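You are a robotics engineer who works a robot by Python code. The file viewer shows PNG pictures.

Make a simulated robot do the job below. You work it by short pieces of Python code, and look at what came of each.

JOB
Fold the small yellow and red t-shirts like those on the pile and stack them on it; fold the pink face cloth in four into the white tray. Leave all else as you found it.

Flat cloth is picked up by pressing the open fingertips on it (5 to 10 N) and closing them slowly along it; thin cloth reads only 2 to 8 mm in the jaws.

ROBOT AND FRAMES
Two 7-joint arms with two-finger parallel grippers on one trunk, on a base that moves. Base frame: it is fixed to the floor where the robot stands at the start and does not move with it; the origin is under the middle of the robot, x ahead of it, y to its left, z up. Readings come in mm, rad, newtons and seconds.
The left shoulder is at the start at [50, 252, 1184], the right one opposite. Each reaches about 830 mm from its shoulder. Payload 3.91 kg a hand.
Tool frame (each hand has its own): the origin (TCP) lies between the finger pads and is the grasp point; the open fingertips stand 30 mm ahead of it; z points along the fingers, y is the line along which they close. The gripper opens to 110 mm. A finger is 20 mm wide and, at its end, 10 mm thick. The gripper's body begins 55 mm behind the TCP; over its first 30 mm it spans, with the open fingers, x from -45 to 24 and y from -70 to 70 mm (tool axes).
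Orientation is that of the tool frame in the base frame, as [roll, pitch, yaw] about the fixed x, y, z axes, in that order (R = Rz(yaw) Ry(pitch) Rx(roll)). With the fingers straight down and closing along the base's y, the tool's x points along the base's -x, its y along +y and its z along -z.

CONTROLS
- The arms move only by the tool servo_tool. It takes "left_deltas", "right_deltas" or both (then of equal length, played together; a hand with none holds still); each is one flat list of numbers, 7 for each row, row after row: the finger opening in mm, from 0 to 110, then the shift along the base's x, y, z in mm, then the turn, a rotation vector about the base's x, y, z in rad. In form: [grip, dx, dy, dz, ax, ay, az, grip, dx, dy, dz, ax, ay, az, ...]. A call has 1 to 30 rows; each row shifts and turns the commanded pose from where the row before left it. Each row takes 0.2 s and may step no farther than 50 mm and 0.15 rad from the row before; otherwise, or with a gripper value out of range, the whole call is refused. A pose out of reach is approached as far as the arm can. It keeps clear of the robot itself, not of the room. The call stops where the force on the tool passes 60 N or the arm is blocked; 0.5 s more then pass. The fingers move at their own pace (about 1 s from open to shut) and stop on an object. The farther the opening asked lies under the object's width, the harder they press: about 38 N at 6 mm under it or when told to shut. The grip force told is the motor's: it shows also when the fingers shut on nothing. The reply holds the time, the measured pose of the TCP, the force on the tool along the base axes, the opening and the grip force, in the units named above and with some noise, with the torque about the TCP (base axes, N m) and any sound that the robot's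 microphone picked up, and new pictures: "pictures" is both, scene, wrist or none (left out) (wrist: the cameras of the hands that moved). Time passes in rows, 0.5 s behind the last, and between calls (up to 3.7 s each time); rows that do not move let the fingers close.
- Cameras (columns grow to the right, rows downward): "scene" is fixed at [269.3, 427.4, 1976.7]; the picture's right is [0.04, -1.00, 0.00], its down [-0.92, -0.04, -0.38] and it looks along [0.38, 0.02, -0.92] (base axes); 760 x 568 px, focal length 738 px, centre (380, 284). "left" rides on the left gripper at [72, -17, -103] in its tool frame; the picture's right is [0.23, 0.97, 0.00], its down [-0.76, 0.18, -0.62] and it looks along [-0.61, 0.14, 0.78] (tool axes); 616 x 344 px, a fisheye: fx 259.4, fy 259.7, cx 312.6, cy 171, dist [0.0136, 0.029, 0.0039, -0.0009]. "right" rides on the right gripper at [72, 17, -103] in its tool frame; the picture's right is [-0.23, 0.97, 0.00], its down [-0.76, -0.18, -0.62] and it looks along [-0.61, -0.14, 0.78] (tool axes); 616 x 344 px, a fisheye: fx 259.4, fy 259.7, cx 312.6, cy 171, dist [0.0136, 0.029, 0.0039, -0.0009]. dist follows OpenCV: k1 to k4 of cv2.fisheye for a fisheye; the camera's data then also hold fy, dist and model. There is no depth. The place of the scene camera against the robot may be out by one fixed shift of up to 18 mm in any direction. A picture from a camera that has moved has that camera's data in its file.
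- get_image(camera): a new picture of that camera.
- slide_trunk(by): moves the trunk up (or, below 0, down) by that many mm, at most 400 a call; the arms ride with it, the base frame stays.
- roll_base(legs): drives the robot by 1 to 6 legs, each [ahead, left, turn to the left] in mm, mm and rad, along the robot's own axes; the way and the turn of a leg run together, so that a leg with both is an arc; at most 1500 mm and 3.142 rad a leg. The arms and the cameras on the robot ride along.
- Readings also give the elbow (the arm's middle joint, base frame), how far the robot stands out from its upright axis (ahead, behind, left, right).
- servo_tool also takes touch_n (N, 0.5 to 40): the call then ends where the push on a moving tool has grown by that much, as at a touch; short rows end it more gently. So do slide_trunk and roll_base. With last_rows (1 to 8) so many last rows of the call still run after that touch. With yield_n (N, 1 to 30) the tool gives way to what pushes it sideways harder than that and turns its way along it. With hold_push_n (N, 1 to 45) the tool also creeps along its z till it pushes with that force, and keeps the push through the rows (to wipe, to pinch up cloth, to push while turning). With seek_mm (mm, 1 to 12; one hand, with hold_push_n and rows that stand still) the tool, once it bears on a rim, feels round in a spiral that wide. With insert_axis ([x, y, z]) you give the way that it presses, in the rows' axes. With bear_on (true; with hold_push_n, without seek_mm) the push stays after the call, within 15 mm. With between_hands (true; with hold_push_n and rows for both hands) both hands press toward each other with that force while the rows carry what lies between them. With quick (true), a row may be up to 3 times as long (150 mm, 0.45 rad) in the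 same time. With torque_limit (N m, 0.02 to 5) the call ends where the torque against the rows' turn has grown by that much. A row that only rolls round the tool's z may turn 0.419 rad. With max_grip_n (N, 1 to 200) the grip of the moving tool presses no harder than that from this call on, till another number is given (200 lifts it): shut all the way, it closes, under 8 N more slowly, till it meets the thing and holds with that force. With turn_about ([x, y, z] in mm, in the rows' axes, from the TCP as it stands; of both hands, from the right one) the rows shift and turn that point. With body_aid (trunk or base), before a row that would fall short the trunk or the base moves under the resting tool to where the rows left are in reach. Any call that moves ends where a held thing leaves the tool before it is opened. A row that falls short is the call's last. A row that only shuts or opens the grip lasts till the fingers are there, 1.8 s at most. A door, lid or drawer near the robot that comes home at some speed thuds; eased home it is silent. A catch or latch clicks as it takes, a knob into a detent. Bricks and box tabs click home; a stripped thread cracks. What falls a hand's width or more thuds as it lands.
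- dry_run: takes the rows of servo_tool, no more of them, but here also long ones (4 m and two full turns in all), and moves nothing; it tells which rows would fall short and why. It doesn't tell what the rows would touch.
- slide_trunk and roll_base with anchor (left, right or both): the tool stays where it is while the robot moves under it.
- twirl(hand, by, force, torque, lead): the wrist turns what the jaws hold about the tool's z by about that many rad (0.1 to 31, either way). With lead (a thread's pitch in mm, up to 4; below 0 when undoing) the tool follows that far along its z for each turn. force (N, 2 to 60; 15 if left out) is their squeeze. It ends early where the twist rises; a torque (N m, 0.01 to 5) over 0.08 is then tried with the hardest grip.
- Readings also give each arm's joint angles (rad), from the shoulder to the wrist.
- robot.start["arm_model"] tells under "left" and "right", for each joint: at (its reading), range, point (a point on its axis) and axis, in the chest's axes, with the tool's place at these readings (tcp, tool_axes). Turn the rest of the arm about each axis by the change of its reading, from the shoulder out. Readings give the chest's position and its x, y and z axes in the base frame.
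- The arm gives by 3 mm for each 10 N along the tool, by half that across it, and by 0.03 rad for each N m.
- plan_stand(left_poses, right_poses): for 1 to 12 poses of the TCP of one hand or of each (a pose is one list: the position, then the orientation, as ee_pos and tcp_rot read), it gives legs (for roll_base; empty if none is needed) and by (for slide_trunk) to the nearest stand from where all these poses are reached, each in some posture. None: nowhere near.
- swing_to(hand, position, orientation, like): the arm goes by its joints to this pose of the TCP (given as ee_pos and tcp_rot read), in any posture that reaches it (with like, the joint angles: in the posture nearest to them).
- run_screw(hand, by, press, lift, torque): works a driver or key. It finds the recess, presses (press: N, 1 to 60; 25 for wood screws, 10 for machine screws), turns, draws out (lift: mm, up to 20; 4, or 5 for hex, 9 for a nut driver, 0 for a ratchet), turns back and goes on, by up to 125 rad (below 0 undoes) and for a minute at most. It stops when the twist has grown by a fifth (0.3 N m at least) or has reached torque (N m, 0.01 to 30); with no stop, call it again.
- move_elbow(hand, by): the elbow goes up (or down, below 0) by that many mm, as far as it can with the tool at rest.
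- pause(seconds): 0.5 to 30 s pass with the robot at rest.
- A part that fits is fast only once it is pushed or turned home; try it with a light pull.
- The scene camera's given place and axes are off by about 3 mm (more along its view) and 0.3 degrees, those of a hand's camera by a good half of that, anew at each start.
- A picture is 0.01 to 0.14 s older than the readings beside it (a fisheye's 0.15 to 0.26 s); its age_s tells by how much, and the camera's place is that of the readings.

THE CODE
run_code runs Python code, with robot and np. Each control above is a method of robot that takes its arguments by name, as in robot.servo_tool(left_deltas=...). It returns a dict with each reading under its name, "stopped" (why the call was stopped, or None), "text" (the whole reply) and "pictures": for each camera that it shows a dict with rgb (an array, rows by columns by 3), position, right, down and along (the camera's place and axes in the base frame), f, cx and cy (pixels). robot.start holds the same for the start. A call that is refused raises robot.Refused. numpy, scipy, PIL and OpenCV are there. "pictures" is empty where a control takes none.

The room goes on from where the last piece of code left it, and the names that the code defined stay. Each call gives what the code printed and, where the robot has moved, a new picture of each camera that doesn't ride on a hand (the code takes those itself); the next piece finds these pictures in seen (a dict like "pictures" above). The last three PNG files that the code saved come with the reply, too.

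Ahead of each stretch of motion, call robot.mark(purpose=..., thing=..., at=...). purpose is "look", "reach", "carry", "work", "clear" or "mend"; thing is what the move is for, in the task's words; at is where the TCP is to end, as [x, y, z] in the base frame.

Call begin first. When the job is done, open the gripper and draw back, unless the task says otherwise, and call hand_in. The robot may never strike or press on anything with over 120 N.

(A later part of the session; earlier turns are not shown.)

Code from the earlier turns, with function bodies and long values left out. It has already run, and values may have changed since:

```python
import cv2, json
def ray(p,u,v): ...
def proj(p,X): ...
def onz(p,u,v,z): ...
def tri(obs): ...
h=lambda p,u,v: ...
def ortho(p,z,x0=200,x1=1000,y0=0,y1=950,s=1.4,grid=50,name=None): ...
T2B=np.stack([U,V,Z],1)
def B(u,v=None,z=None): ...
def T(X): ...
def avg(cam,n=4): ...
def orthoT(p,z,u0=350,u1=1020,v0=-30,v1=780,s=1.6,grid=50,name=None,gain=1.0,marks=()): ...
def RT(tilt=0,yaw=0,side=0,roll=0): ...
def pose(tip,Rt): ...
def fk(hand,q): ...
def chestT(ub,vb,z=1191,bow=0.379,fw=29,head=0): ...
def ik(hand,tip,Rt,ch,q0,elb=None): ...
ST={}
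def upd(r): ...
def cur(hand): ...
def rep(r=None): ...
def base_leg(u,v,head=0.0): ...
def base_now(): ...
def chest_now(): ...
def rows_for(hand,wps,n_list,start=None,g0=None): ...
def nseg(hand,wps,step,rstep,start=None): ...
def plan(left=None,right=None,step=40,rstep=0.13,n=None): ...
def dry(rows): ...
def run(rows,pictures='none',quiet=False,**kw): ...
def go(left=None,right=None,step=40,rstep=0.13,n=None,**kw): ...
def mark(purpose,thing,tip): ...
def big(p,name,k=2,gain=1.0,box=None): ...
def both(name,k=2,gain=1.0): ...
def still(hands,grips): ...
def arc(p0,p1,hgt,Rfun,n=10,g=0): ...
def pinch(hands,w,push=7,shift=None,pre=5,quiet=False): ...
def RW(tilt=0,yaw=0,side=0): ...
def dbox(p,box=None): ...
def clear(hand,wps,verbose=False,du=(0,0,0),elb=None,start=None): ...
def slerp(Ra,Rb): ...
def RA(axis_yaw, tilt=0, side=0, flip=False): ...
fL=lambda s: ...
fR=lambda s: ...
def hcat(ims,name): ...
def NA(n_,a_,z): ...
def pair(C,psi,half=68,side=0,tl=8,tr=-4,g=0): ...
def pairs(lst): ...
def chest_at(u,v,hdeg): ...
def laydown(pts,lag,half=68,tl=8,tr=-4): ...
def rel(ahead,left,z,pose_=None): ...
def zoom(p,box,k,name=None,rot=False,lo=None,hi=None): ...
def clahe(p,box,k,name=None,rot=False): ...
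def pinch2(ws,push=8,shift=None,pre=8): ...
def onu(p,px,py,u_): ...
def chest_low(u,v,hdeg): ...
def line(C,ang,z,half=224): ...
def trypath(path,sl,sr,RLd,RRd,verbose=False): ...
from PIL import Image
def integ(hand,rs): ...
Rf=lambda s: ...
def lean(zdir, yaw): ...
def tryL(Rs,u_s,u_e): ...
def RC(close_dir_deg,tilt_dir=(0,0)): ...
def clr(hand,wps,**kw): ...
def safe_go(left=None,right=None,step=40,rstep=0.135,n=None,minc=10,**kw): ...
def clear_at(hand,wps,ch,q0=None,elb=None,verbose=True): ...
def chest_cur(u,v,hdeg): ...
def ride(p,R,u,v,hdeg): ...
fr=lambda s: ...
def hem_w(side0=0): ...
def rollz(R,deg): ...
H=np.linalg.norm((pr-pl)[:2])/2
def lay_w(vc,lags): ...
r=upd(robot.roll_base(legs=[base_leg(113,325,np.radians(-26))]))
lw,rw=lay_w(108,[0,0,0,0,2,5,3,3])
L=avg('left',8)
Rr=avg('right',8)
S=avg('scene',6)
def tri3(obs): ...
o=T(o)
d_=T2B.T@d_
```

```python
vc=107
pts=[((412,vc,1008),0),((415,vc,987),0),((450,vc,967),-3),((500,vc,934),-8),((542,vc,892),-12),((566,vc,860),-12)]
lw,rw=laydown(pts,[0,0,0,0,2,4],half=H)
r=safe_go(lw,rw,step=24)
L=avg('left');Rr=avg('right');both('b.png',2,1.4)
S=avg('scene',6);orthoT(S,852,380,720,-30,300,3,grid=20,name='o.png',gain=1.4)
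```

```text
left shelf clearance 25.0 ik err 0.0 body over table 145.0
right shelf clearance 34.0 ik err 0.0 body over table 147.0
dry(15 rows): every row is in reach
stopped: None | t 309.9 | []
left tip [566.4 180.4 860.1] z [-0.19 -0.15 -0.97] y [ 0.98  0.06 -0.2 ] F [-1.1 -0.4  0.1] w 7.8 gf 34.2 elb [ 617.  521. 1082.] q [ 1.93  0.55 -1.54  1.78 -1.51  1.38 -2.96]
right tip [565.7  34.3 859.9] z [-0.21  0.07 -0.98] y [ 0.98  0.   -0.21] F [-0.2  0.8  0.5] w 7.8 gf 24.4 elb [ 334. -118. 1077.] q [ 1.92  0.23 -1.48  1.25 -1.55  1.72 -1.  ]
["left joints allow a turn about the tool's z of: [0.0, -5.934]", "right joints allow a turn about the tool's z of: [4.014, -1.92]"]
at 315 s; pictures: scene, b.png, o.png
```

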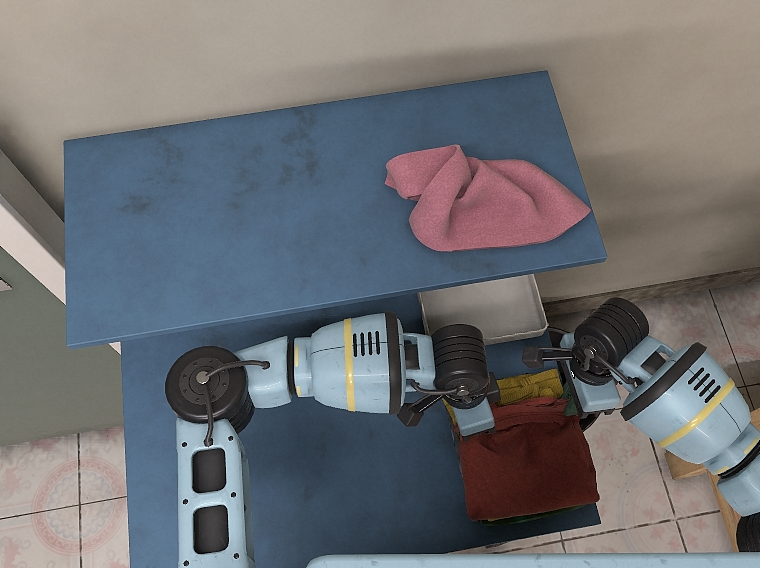

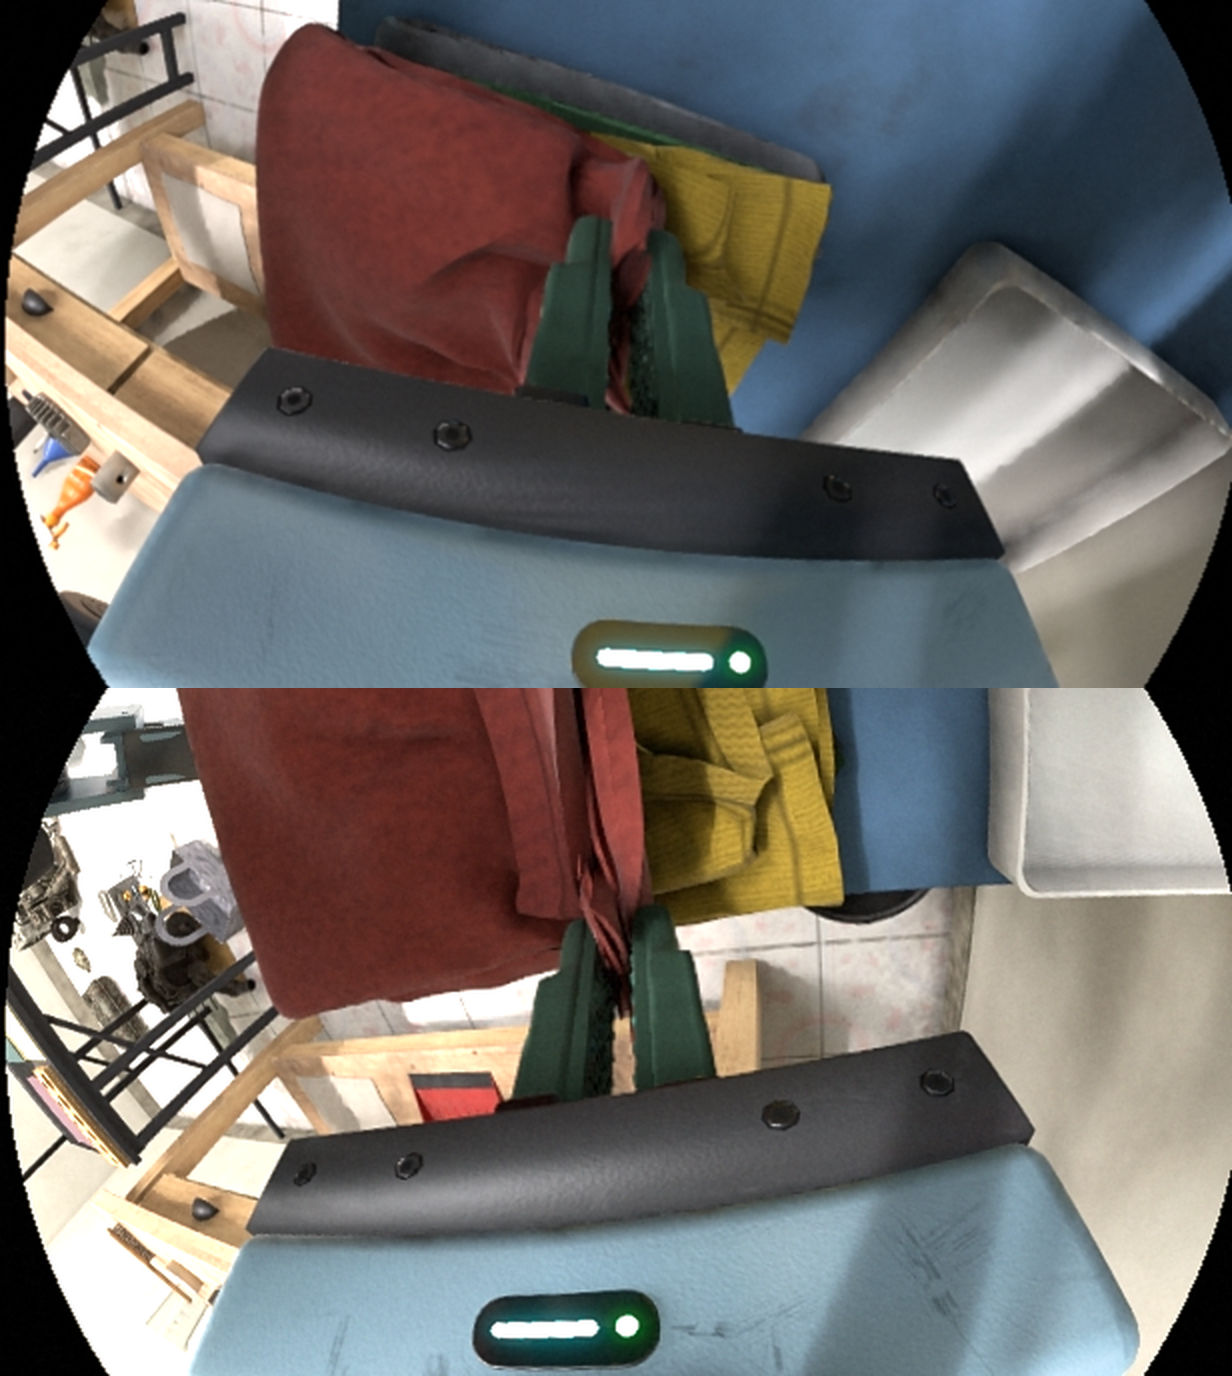

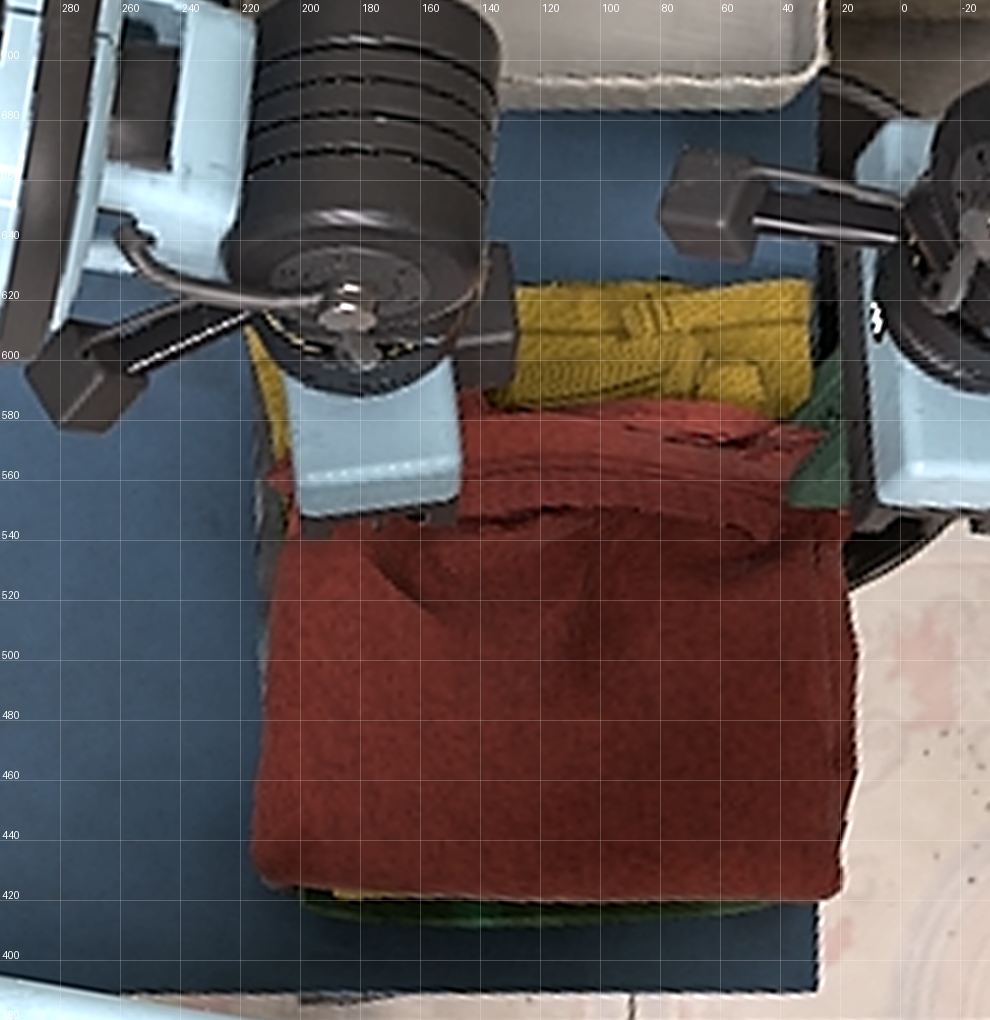

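```python
mark('clear','red t-shirt',(650,34,850))
pts=[((570,vc,856),-11),((574,vc,857),-4),((586,vc,857),-1),((604,vc,855),2),((626,vc,852),6),((650,vc,850),9),((648,vc,885),14)]
lw,rw=laydown(pts,[4,3,3,3,3,3,3],half=H)
gs=[0,30,30,30,30,30,30]
lw=[(a,b,g) for (a,b,_),g in zip(lw,gs)];rw=[(a,b,g) for (a,b,_),g in zip(rw,gs)]
r=safe_go(lw,rw,step=14,n=[1,2,1,1,2,2,2])
L=avg('left');Rr=avg('right');both('b.png',2,1.4)
S=avg('scene',6);orthoT(S,852,380,720,-30,300,3,grid=20,name='o.png',gain=1.4)
```

```text
left shelf clearance 25.0 ik err 0.0 body over table 140.0
right shelf clearance 32.0 ik err 0.0 body over table 141.0
dry(13 rows): every row is in reach
stopped: None | t 318.7 | []
left tip [647.4 180.3 885.5] z [ 0.25 -0.13 -0.96] y [0.97 0.05 0.24] F [ 0.2  0.1 -0.8] w 30.0 gf 0.0 elb [ 619.  515. 1121.] q [ 2.07  0.53 -1.65  1.83 -1.85  1.41 -2.89]
right tip [647.6  33.7 884.9] z [ 0.24  0.07 -0.97] y [ 0.97 -0.    0.24] F [-0.   0.8 -0.6] w 30.0 gf 0.0 elb [ 326. -133. 1087.] q [ 1.95  0.28 -1.47  1.36 -1.77  1.38 -0.96]
["left joints allow a turn about the tool's z of: [0.175, -6.283]", "right joints allow a turn about the tool's z of: [4.014, -1.92]"]
at 319 s; pictures: scene, b.png, o.png
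```

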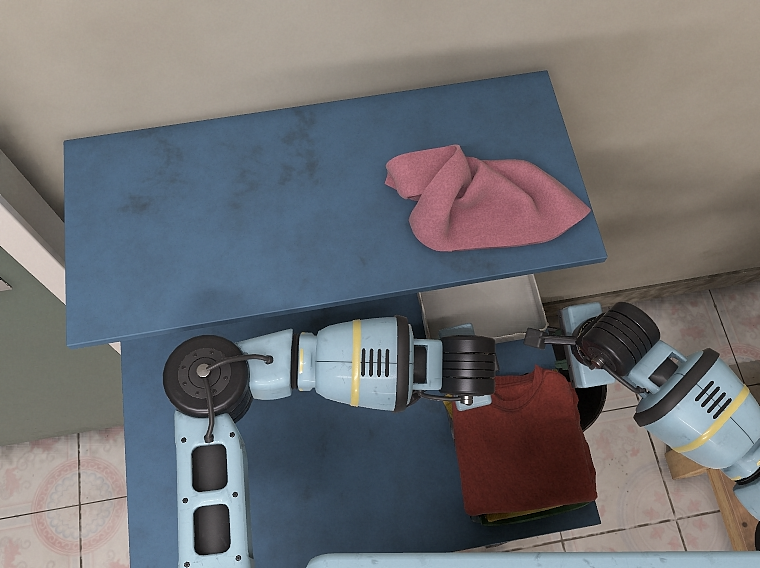

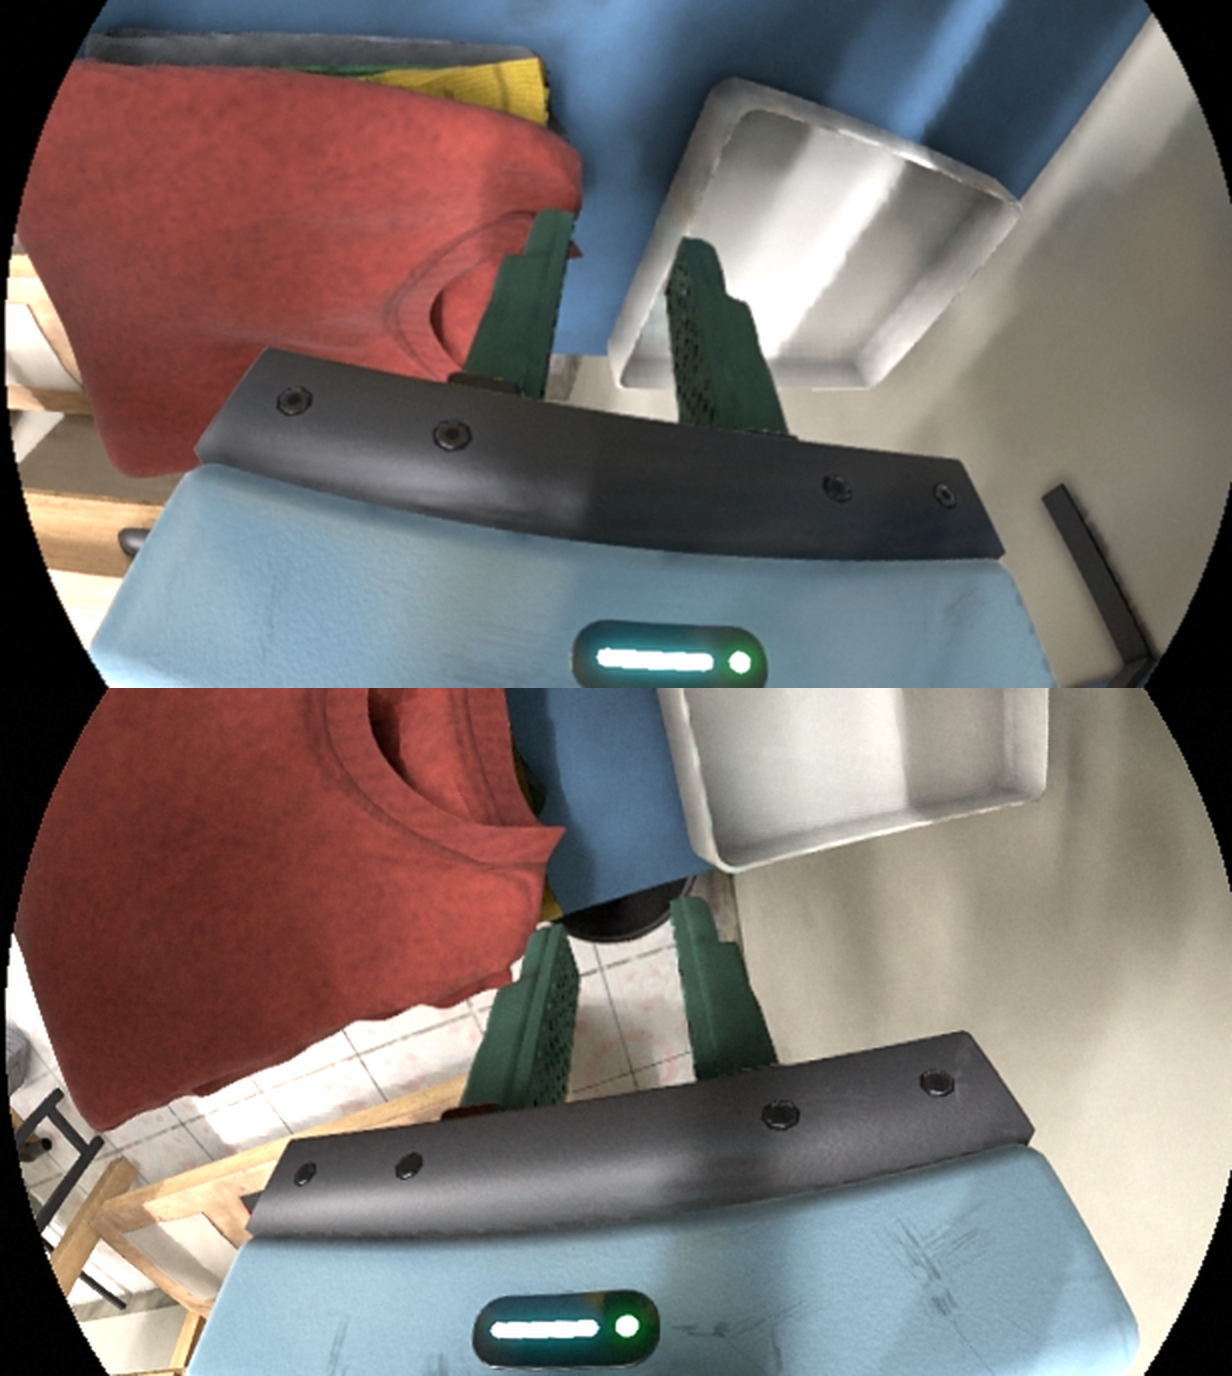

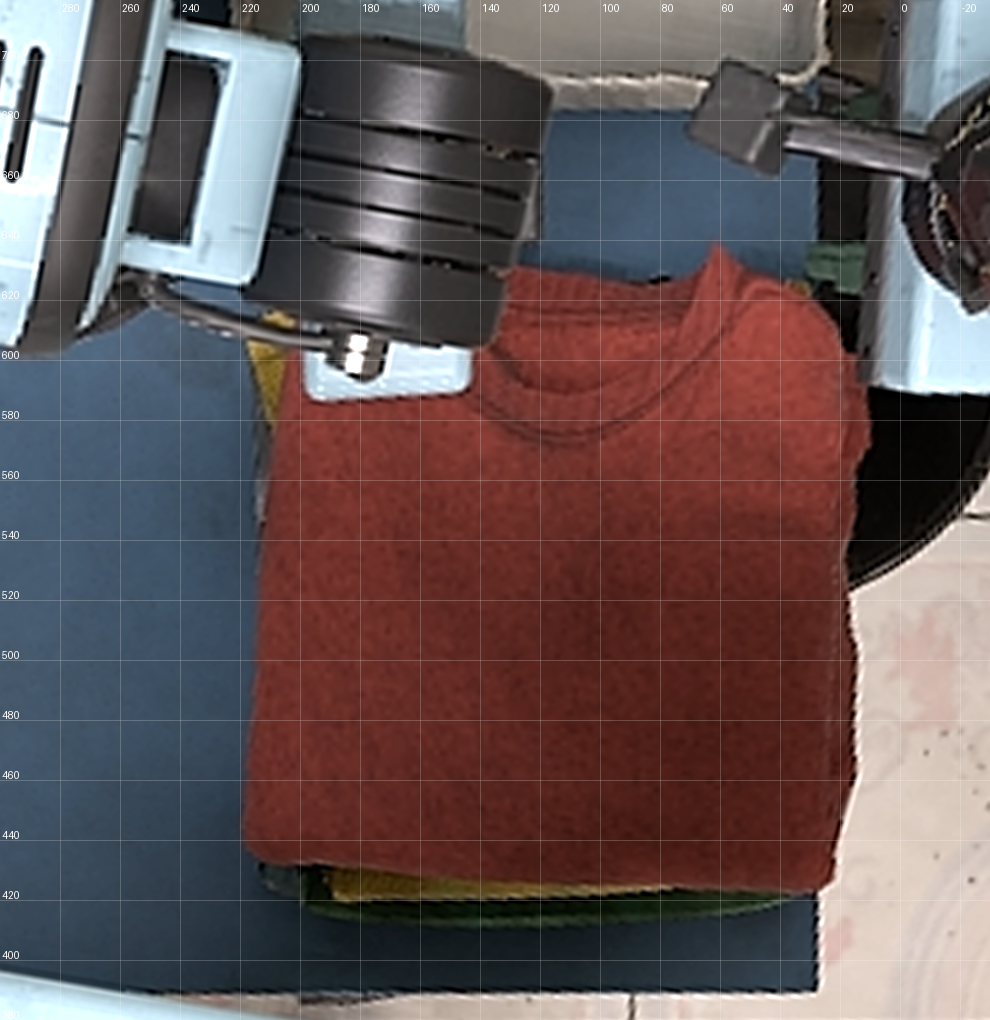

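```python
S=avg('scene',16)
I=orthoT(S,1125,700,920,-20,300,4.5,grid=20,gain=1.1); I.save('o.png')
a=big(S,None,7,1.0,(375,135,600,260)); 
g=cv2.cvtColor(np.array(a),cv2.COLOR_RGB2LAB); g[...,0]=cv2.createCLAHE(3.0,(4,3)).apply(cv2.GaussianBlur(g[...,0],(0,0),3)); Image.fromarray(cv2.cvtColor(g,cv2.COLOR_LAB2RGB)).save('s.png')
```

```text
at 319 s; pictures: o.png, s.png
```

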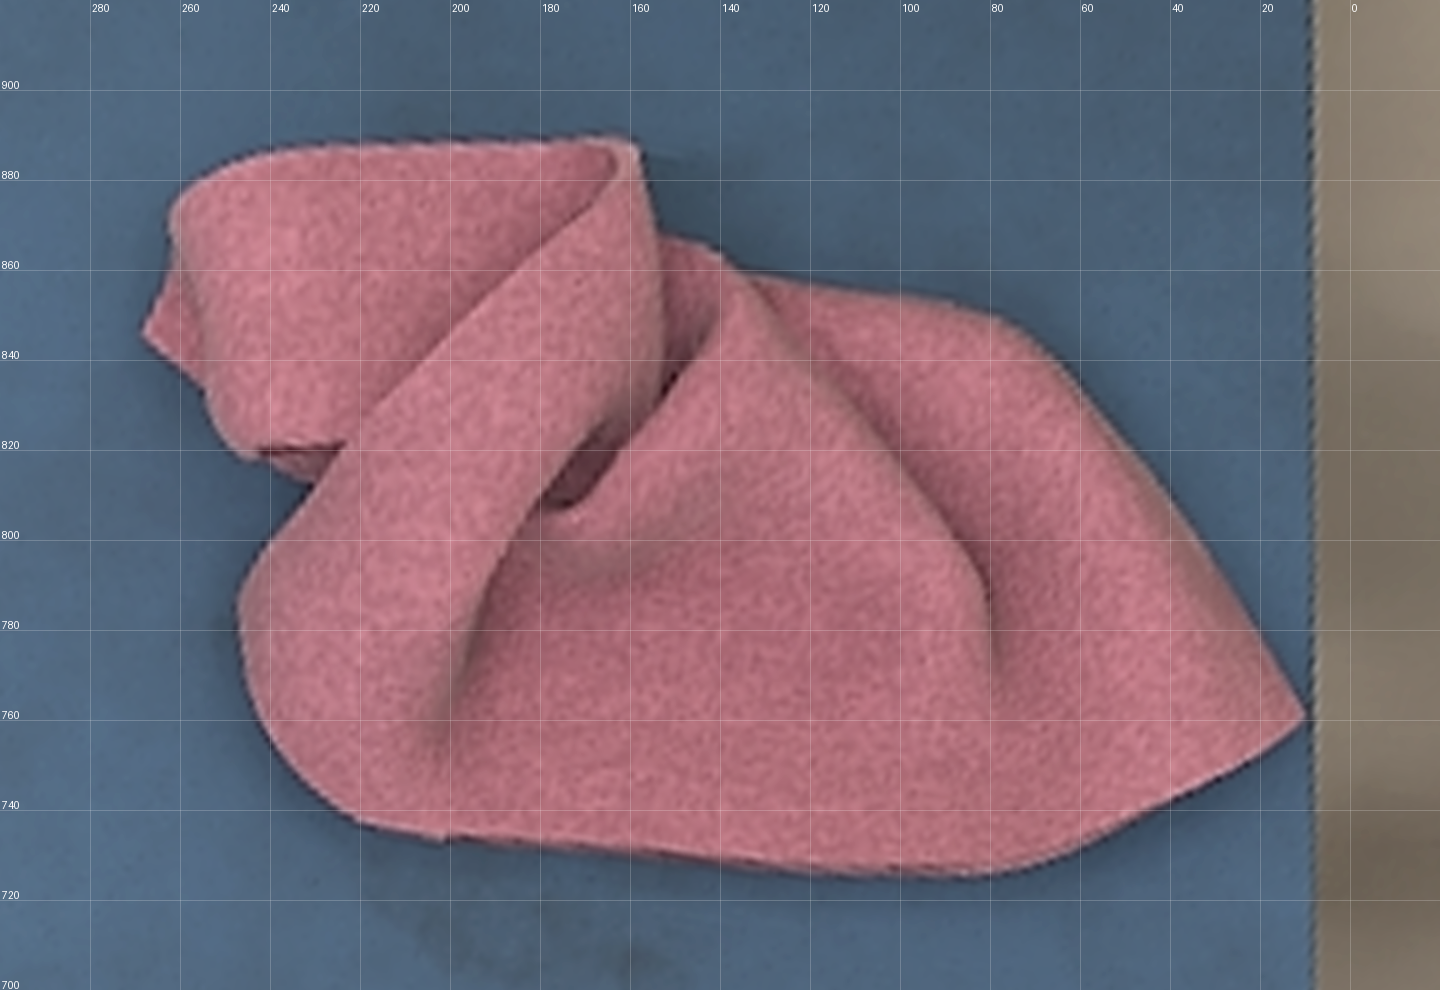

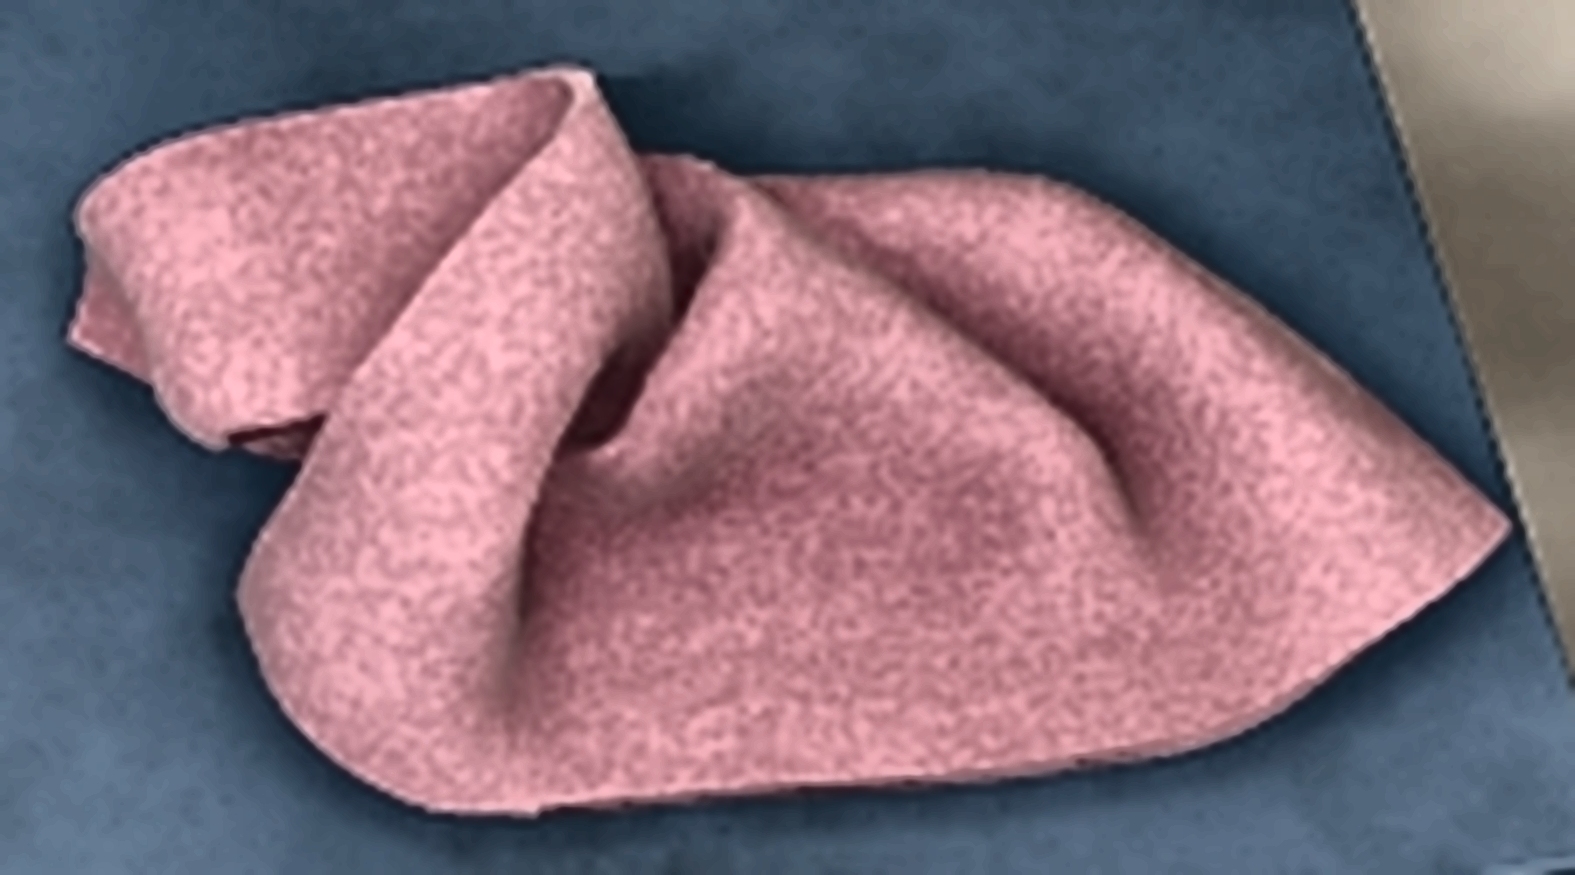

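```python
pl,RL_=cur('left');pr,RR_=cur('right')
Rl2=RT(35,-45); Rr2=RT(15,-82)
lw=[((600,195,935),slerp(RL_,Rl2)(0.25),30),((555,210,1030),slerp(RL_,Rl2)(0.6),30),((560,205,1140),Rl2,30)]
rw=[((585,20,935),slerp(RR_,Rr2)(0.25),30),((510,-20,1030),slerp(RR_,Rr2)(0.6),30),((470,-60,1140),Rr2,34)]
mark('reach','pink face cloth corner',(745,35,1165))
r=safe_go(lw,rw,step=45)
for hnd in ('left','right'):
    p,R=ride(*cur(hnd),115,260,-5); print(p.round()); clear_at(hnd,[(p,R,0)],chest_cur(115,260,-5))
print(ST['stands out'])
S2=avg('scene',6);orthoT(S2,852,380,720,-30,300,3,grid=20,name='o.png',gain=1.4)
```

```text
left shelf clearance 25.0 ik err 0.0 body over table 183.0
right shelf clearance 45.0 ik err 0.0 body over table 188.0
dry(8 rows): every row is in reach
stopped: None | t 320.9 | []
left tip [ 559.8  204.7 1140.5] z [ 0.4  -0.41 -0.82] y [ 0.71  0.71 -0.01] F [-0.2  0.4 -0.1] w 30.0 gf 0.0 elb [ 598.  560. 1229.] q [ 2.42  0.64 -1.25  2.16 -1.61  1.63 -1.92]
right tip [ 470.   -59.6 1140. ] z [ 0.03 -0.26 -0.97] y [ 0.99  0.14 -0.  ] F [-0.3  0.3 -0.1] w 34.0 gf 0.1 elb [ 220. -179. 1279.] q [ 2.63  0.56 -1.61  1.7  -1.29  1.9  -1.06]
["left joints allow a turn about the tool's z of: [1.047, -4.887]", "right joints allow a turn about the tool's z of: [4.189, -1.92]"]
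[ 572.  311. 1141.]
  left [ 572.  311. 1141.] clr 131 err 0.0 [ 2.42  0.64 -1.25  2.16 -1.61  1.63 -1.92] elb [ 478.  657. 1229.]
[ 584.   32. 1140.]
  right [ 584.   32. 1140.] clr 119 err 0.0 [ 2.63  0.56 -1.61  1.7  -1.29  1.9  -1.06] elb [ 395. -171. 1279.]
[540.0, 300.0, 500.0, 470.0]
at 321 s; pictures: scene, o.png
```

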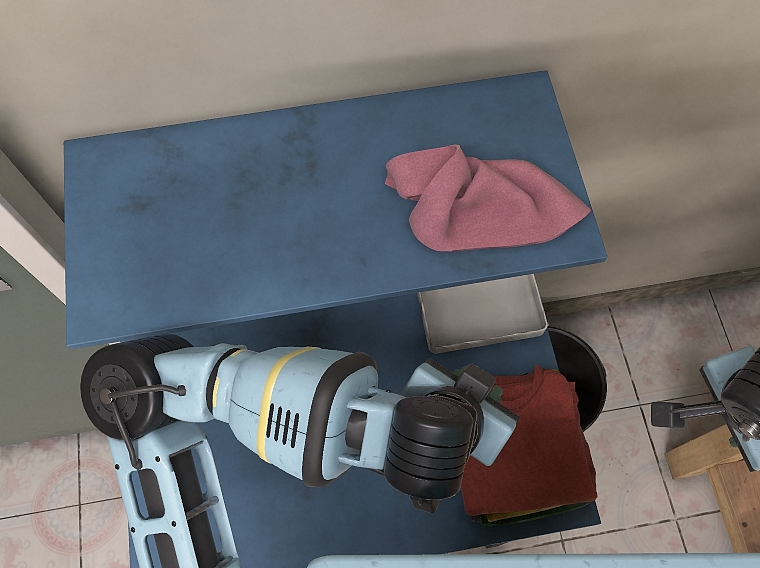

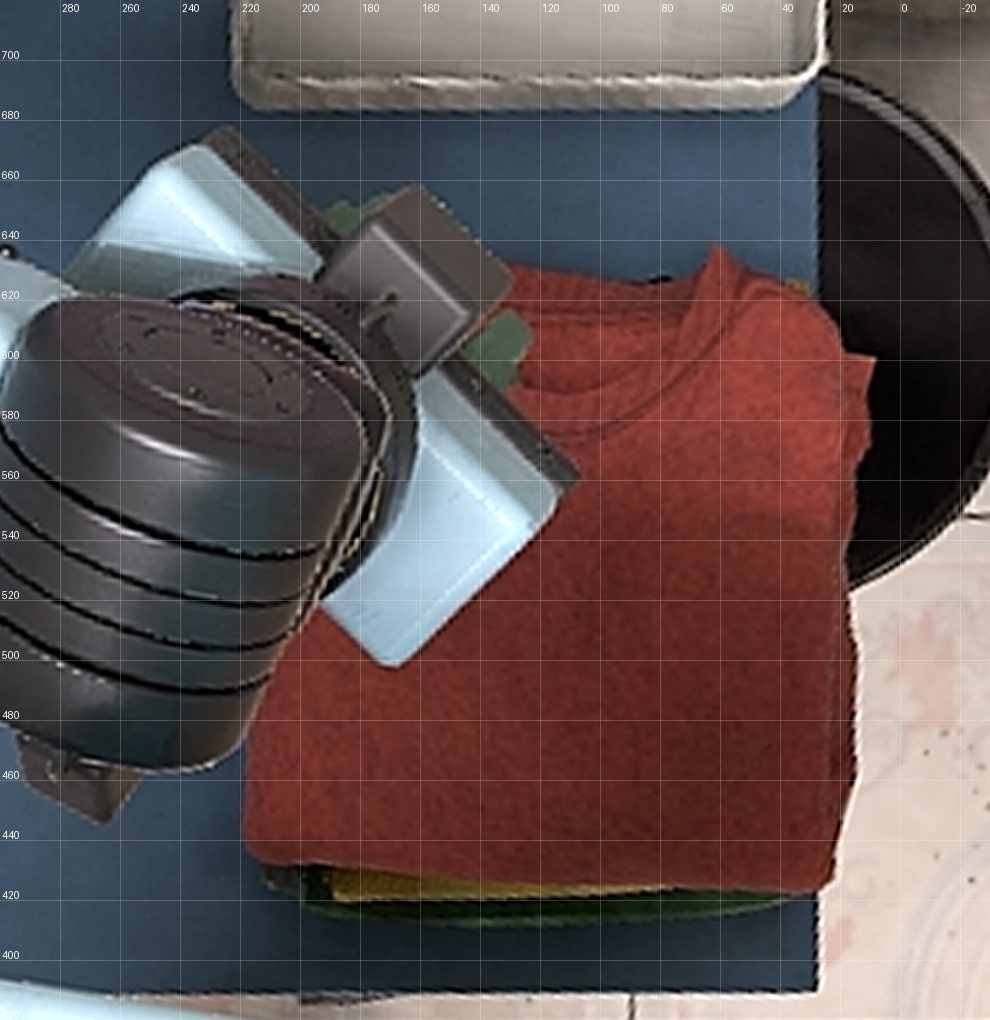

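```python
r=upd(robot.roll_base(legs=[base_leg(115,260,np.radians(-5))])); print(r['stopped'],base_now())
r=upd(robot.slide_trunk(by=75)); rep(r); print(chest_now()[0])
lw=[((700,275,1215),RT(35,-30),30)]
rw=[((725,35,1185),RT(8,-62),34)]
r=safe_go(lw,rw,step=35)
L=avg('left',8);Rr=avg('right',8);both('b.png',2,1.0)
hcat([orthoT(L,1125,690,920,-20,300,2.6,grid=20,gain=1.0),orthoT(Rr,1125,690,920,-20,300,2.6,grid=20,gain=1.0)],'o3.png')
```

```text
None (array([110.1, 260.1]), np.float64(-0.088))
stopped: None | t 324.1 | []
left tip [ 573.1  311.5 1213.3] z [ 0.52 -0.24 -0.82] y [ 0.4   0.91 -0.01] F [ 0.   0.2 -0.2] w 30.0 gf 0.1 elb [ 476.  644. 1265.] q [ 2.07  0.58 -1.1   2.11 -1.74  1.75 -1.99]
right tip [ 585.4   32.2 1212.9] z [ 0.12 -0.23 -0.97] y [ 0.87  0.49 -0.  ] F [-0.   0.3 -0.3] w 34.0 gf 0.0 elb [ 396. -161. 1326.] q [ 2.31  0.53 -1.45  1.62 -1.43  2.   -1.09]
[ 136.49  258.93 1210.3 ]
left shelf clearance 101.0 ik err 0.0 body over table 488.0
right shelf clearance 71.0 ik err 0.0 body over table 487.0
dry(5 rows): every row is in reach
stopped: None | t 325.7 | []
left tip [ 698.2  274.7 1216.6] z [ 0.5  -0.29 -0.82] y [0.5  0.87 0.  ] F [-0.4  0.1  0.3] w 30.0 gf 0.1 elb [ 495.  598. 1258.] q [ 2.04  0.44 -1.17  1.62 -1.84  1.57 -2.44]
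right tip [ 723.9   35.1 1187.3] z [ 0.07 -0.13 -0.99] y [ 0.88  0.47 -0.  ] F [-0.4  0.7  0.2] w 34.0 gf 0.1 elb [ 436.  -57. 1329.] q [ 2.31  0.2  -1.74  0.79 -1.37  1.79 -1.59]
["left joints allow a turn about the tool's z of: [0.524, -5.585]", "right joints allow a turn about the tool's z of: [4.712, -1.396]"]
at 326 s; pictures: scene, b.png, o3.png
```

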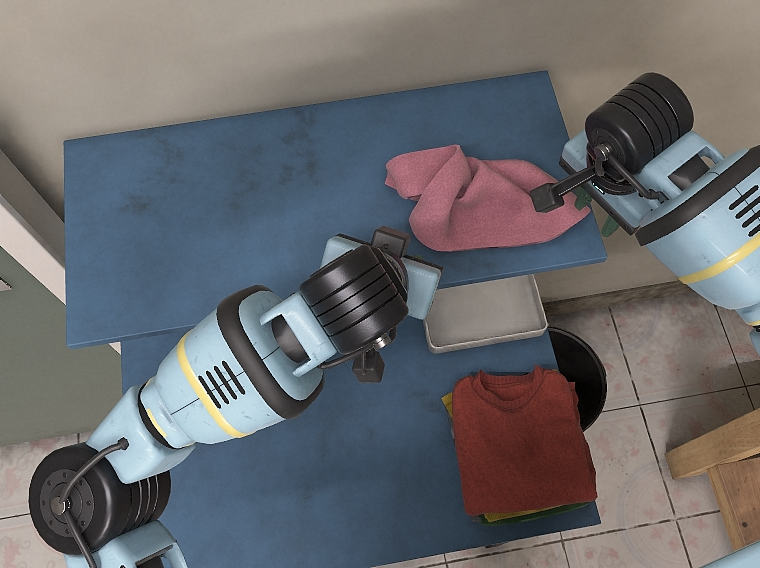

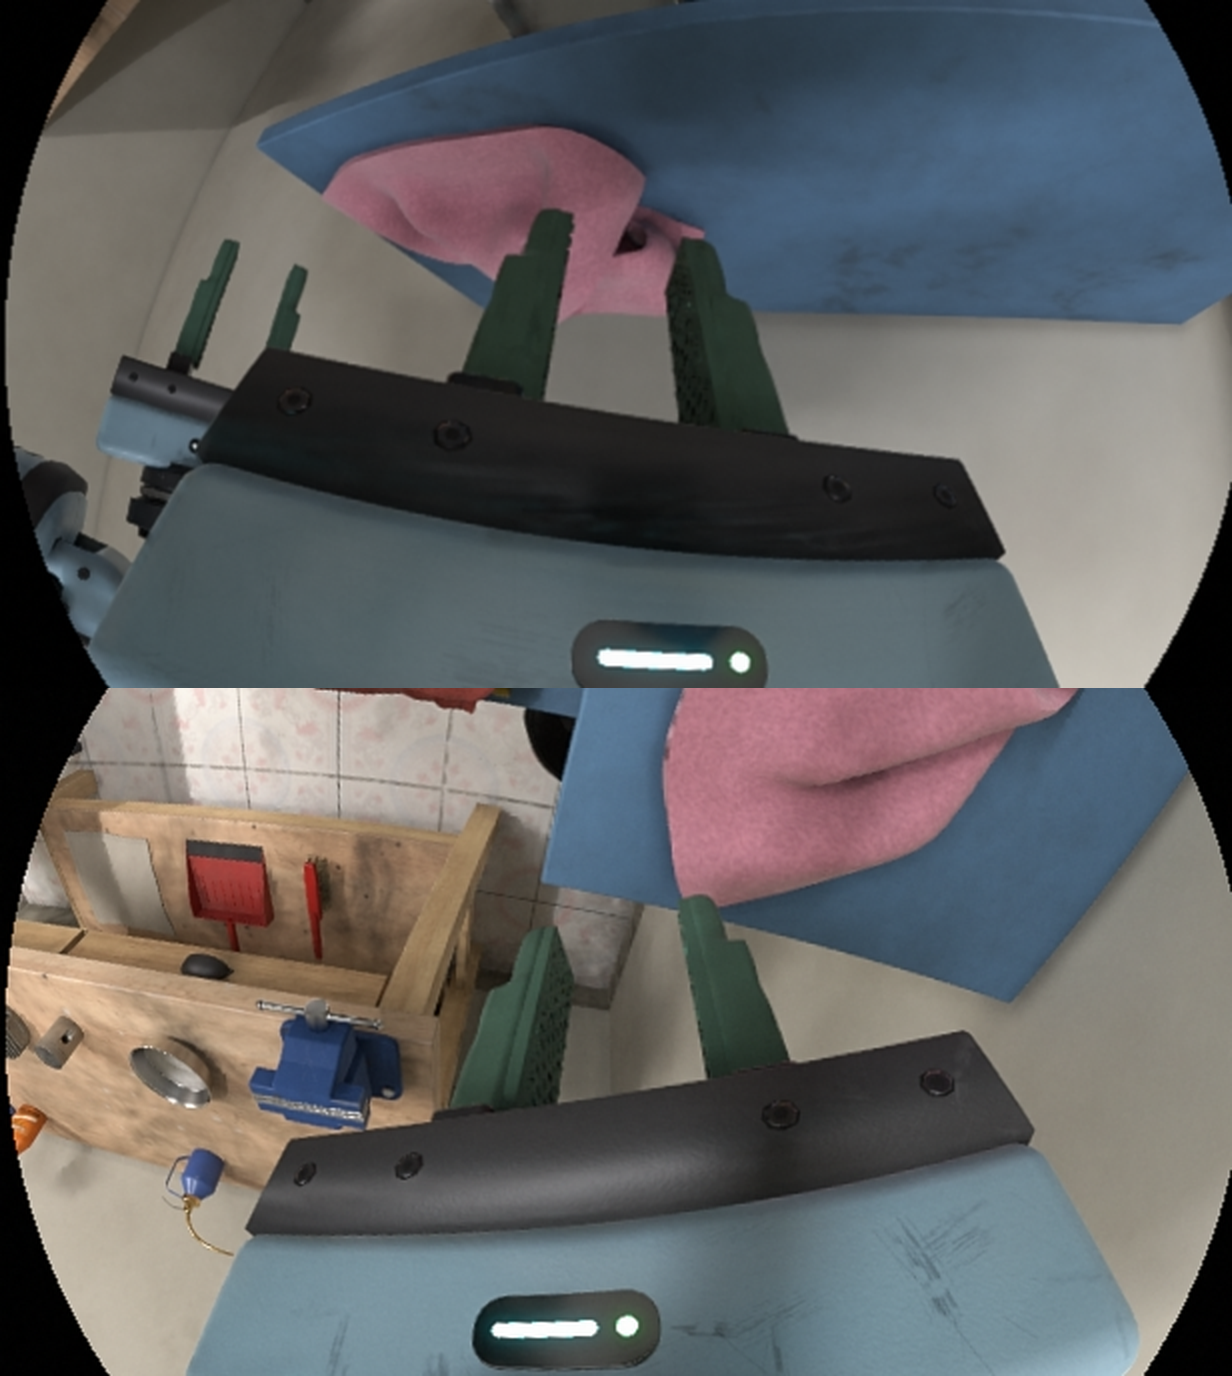

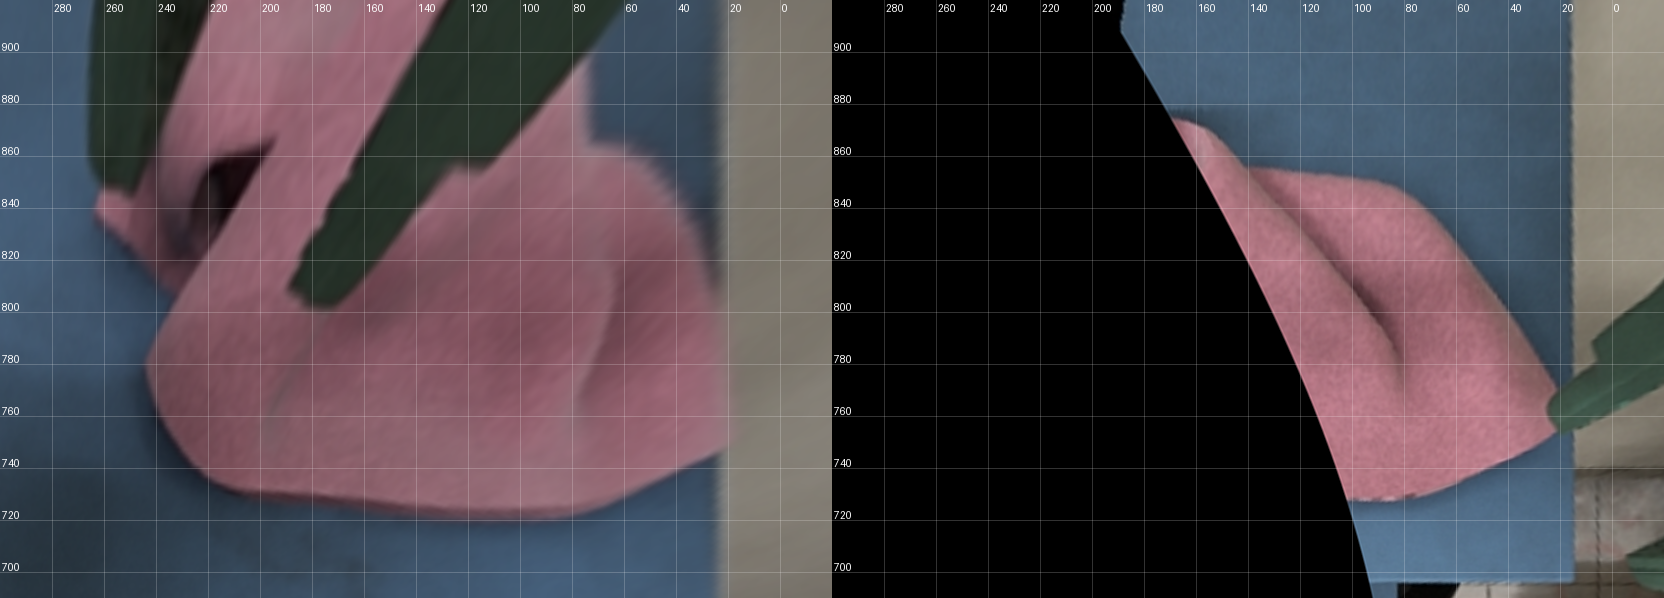

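```python
L=avg('left',16);Rr=avg('right',12)
def enh(I,c=2.5):
    g=cv2.cvtColor(np.array(I),cv2.COLOR_RGB2LAB); g[...,0]=cv2.createCLAHE(c,(4,3)).apply(cv2.GaussianBlur(g[...,0],(0,0),1.5)); return Image.fromarray(cv2.cvtColor(g,cv2.COLOR_LAB2RGB))
enh(big(L,None,7,1.0,(150,50,370,175))).save('b.png'); enh(big(Rr,None,6,1.0,(310,0,550,130))).save('b2.png')
```

```text
at 326 s; pictures: b.png, b2.png
```

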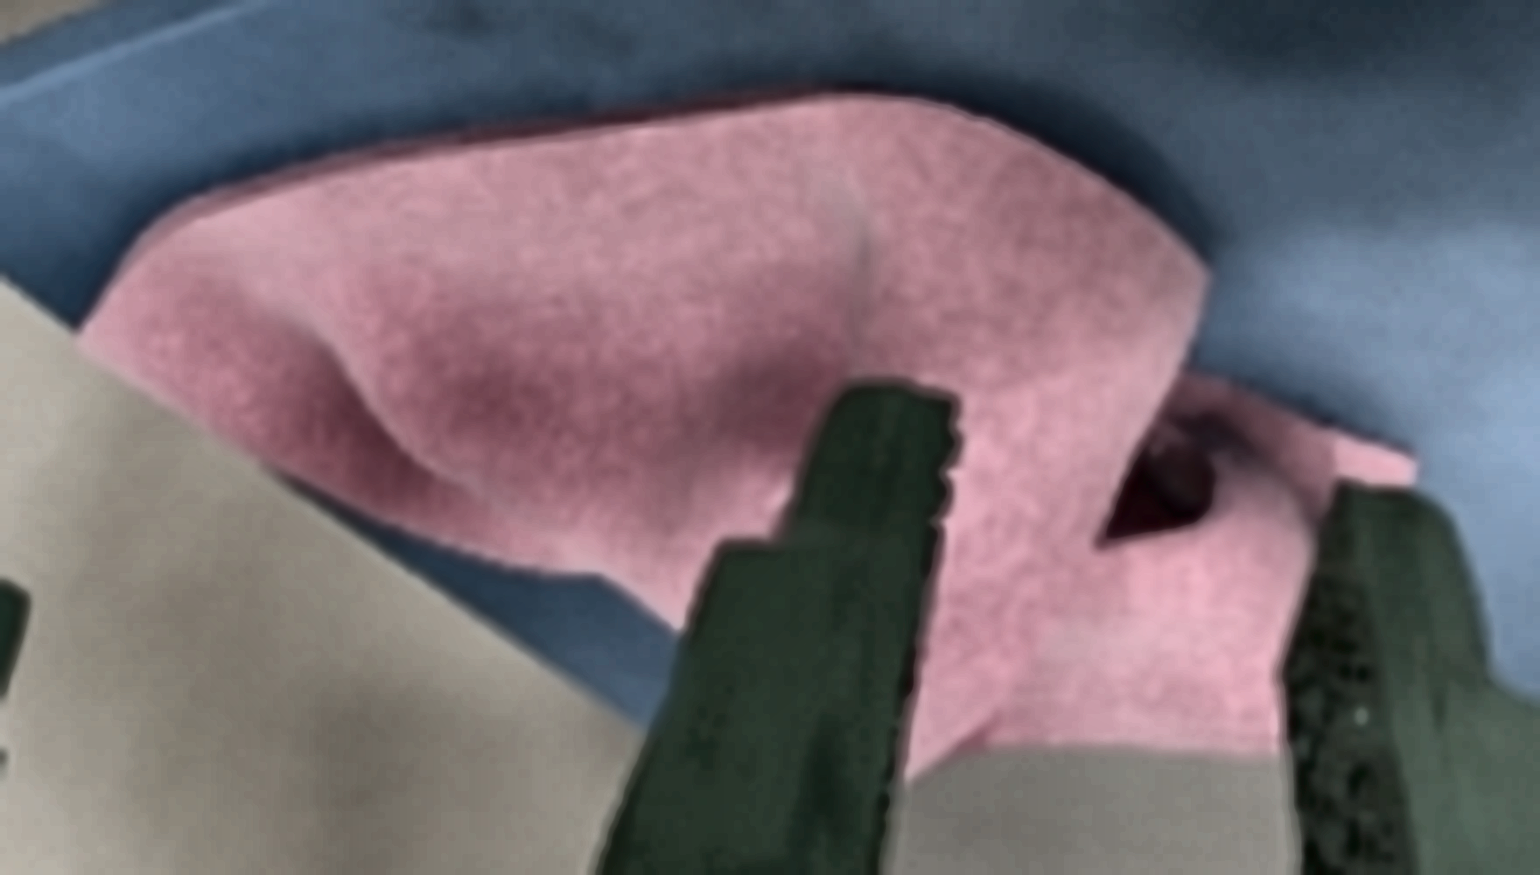

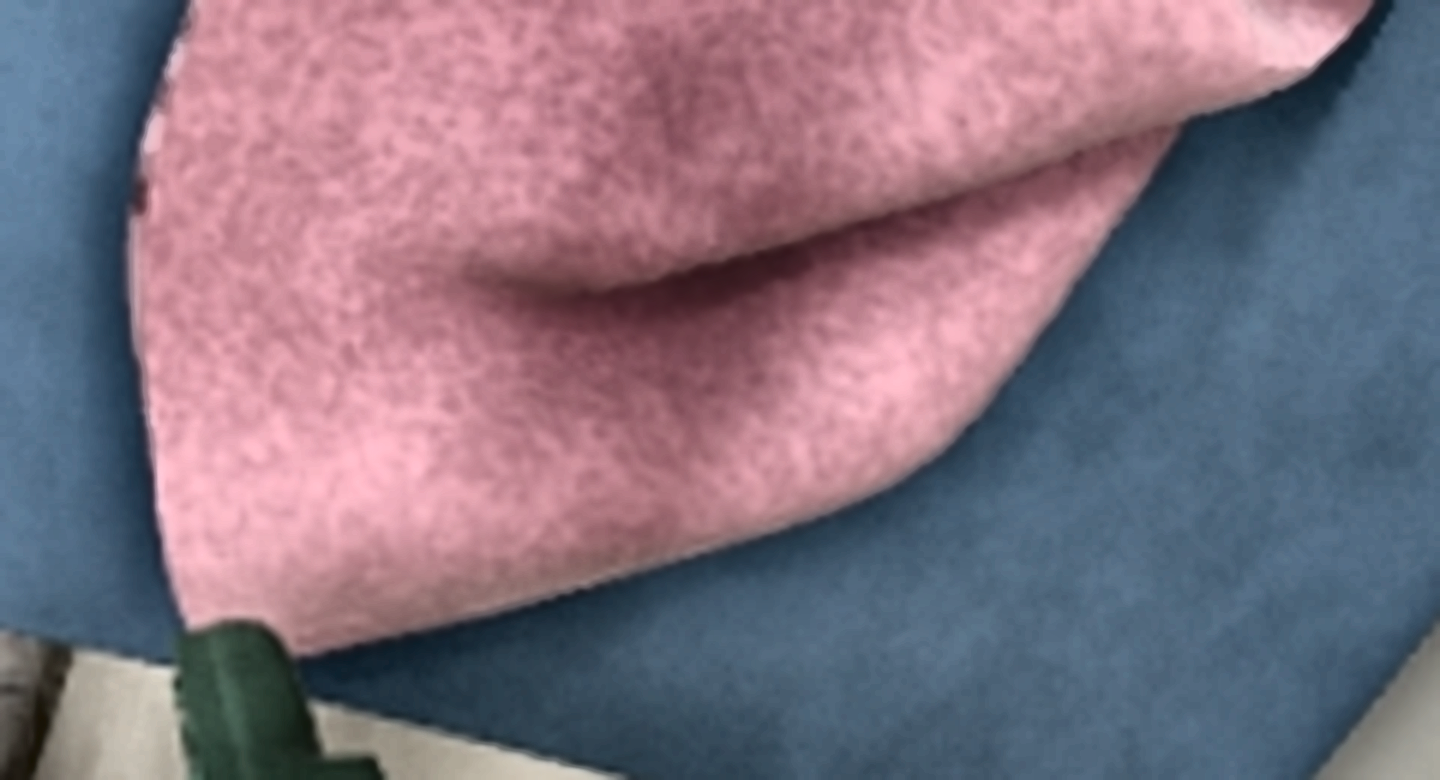

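```python
RgA=lean((0.14,-0.12,-1),-64)
r=safe_go(None,[((752,38,1160),RgA,34),((759,39.5,1140),RgA,34)],step=20,minc=-100)
Rr=avg('right',10);enh(big(Rr,None,4,1.0,(220,0,560,200)),1.5).save('b2.png')
orthoT(Rr,1121,700,860,-20,130,6,grid=10,name='o3.png')
```

```text
right shelf clearance 26.0 ik err 0.0 body over table 435.0
dry(5 rows): every row is in reach
stopped: None | t 327.2 | []
left tip [ 698.8  274.9 1216.4] z [ 0.5  -0.29 -0.82] y [0.5  0.87 0.  ] F [0.  0.2 0. ] w 30.0 gf 0.0 elb [ 495.  598. 1258.] q [ 2.04  0.44 -1.17  1.62 -1.84  1.57 -2.44]
right tip [ 759.4   39.9 1140.1] z [ 0.14 -0.12 -0.98] y [0.9  0.44 0.07] F [-0.2  0.5  0. ] w 34.0 gf 0.0 elb [ 447.  -48. 1303.] q [ 2.23  0.17 -1.76  0.74 -1.43  1.64 -1.56]
["right joints allow a turn about the tool's z of: [4.538, -1.396]"]
at 327 s; pictures: scene, b2.png, o3.png
```

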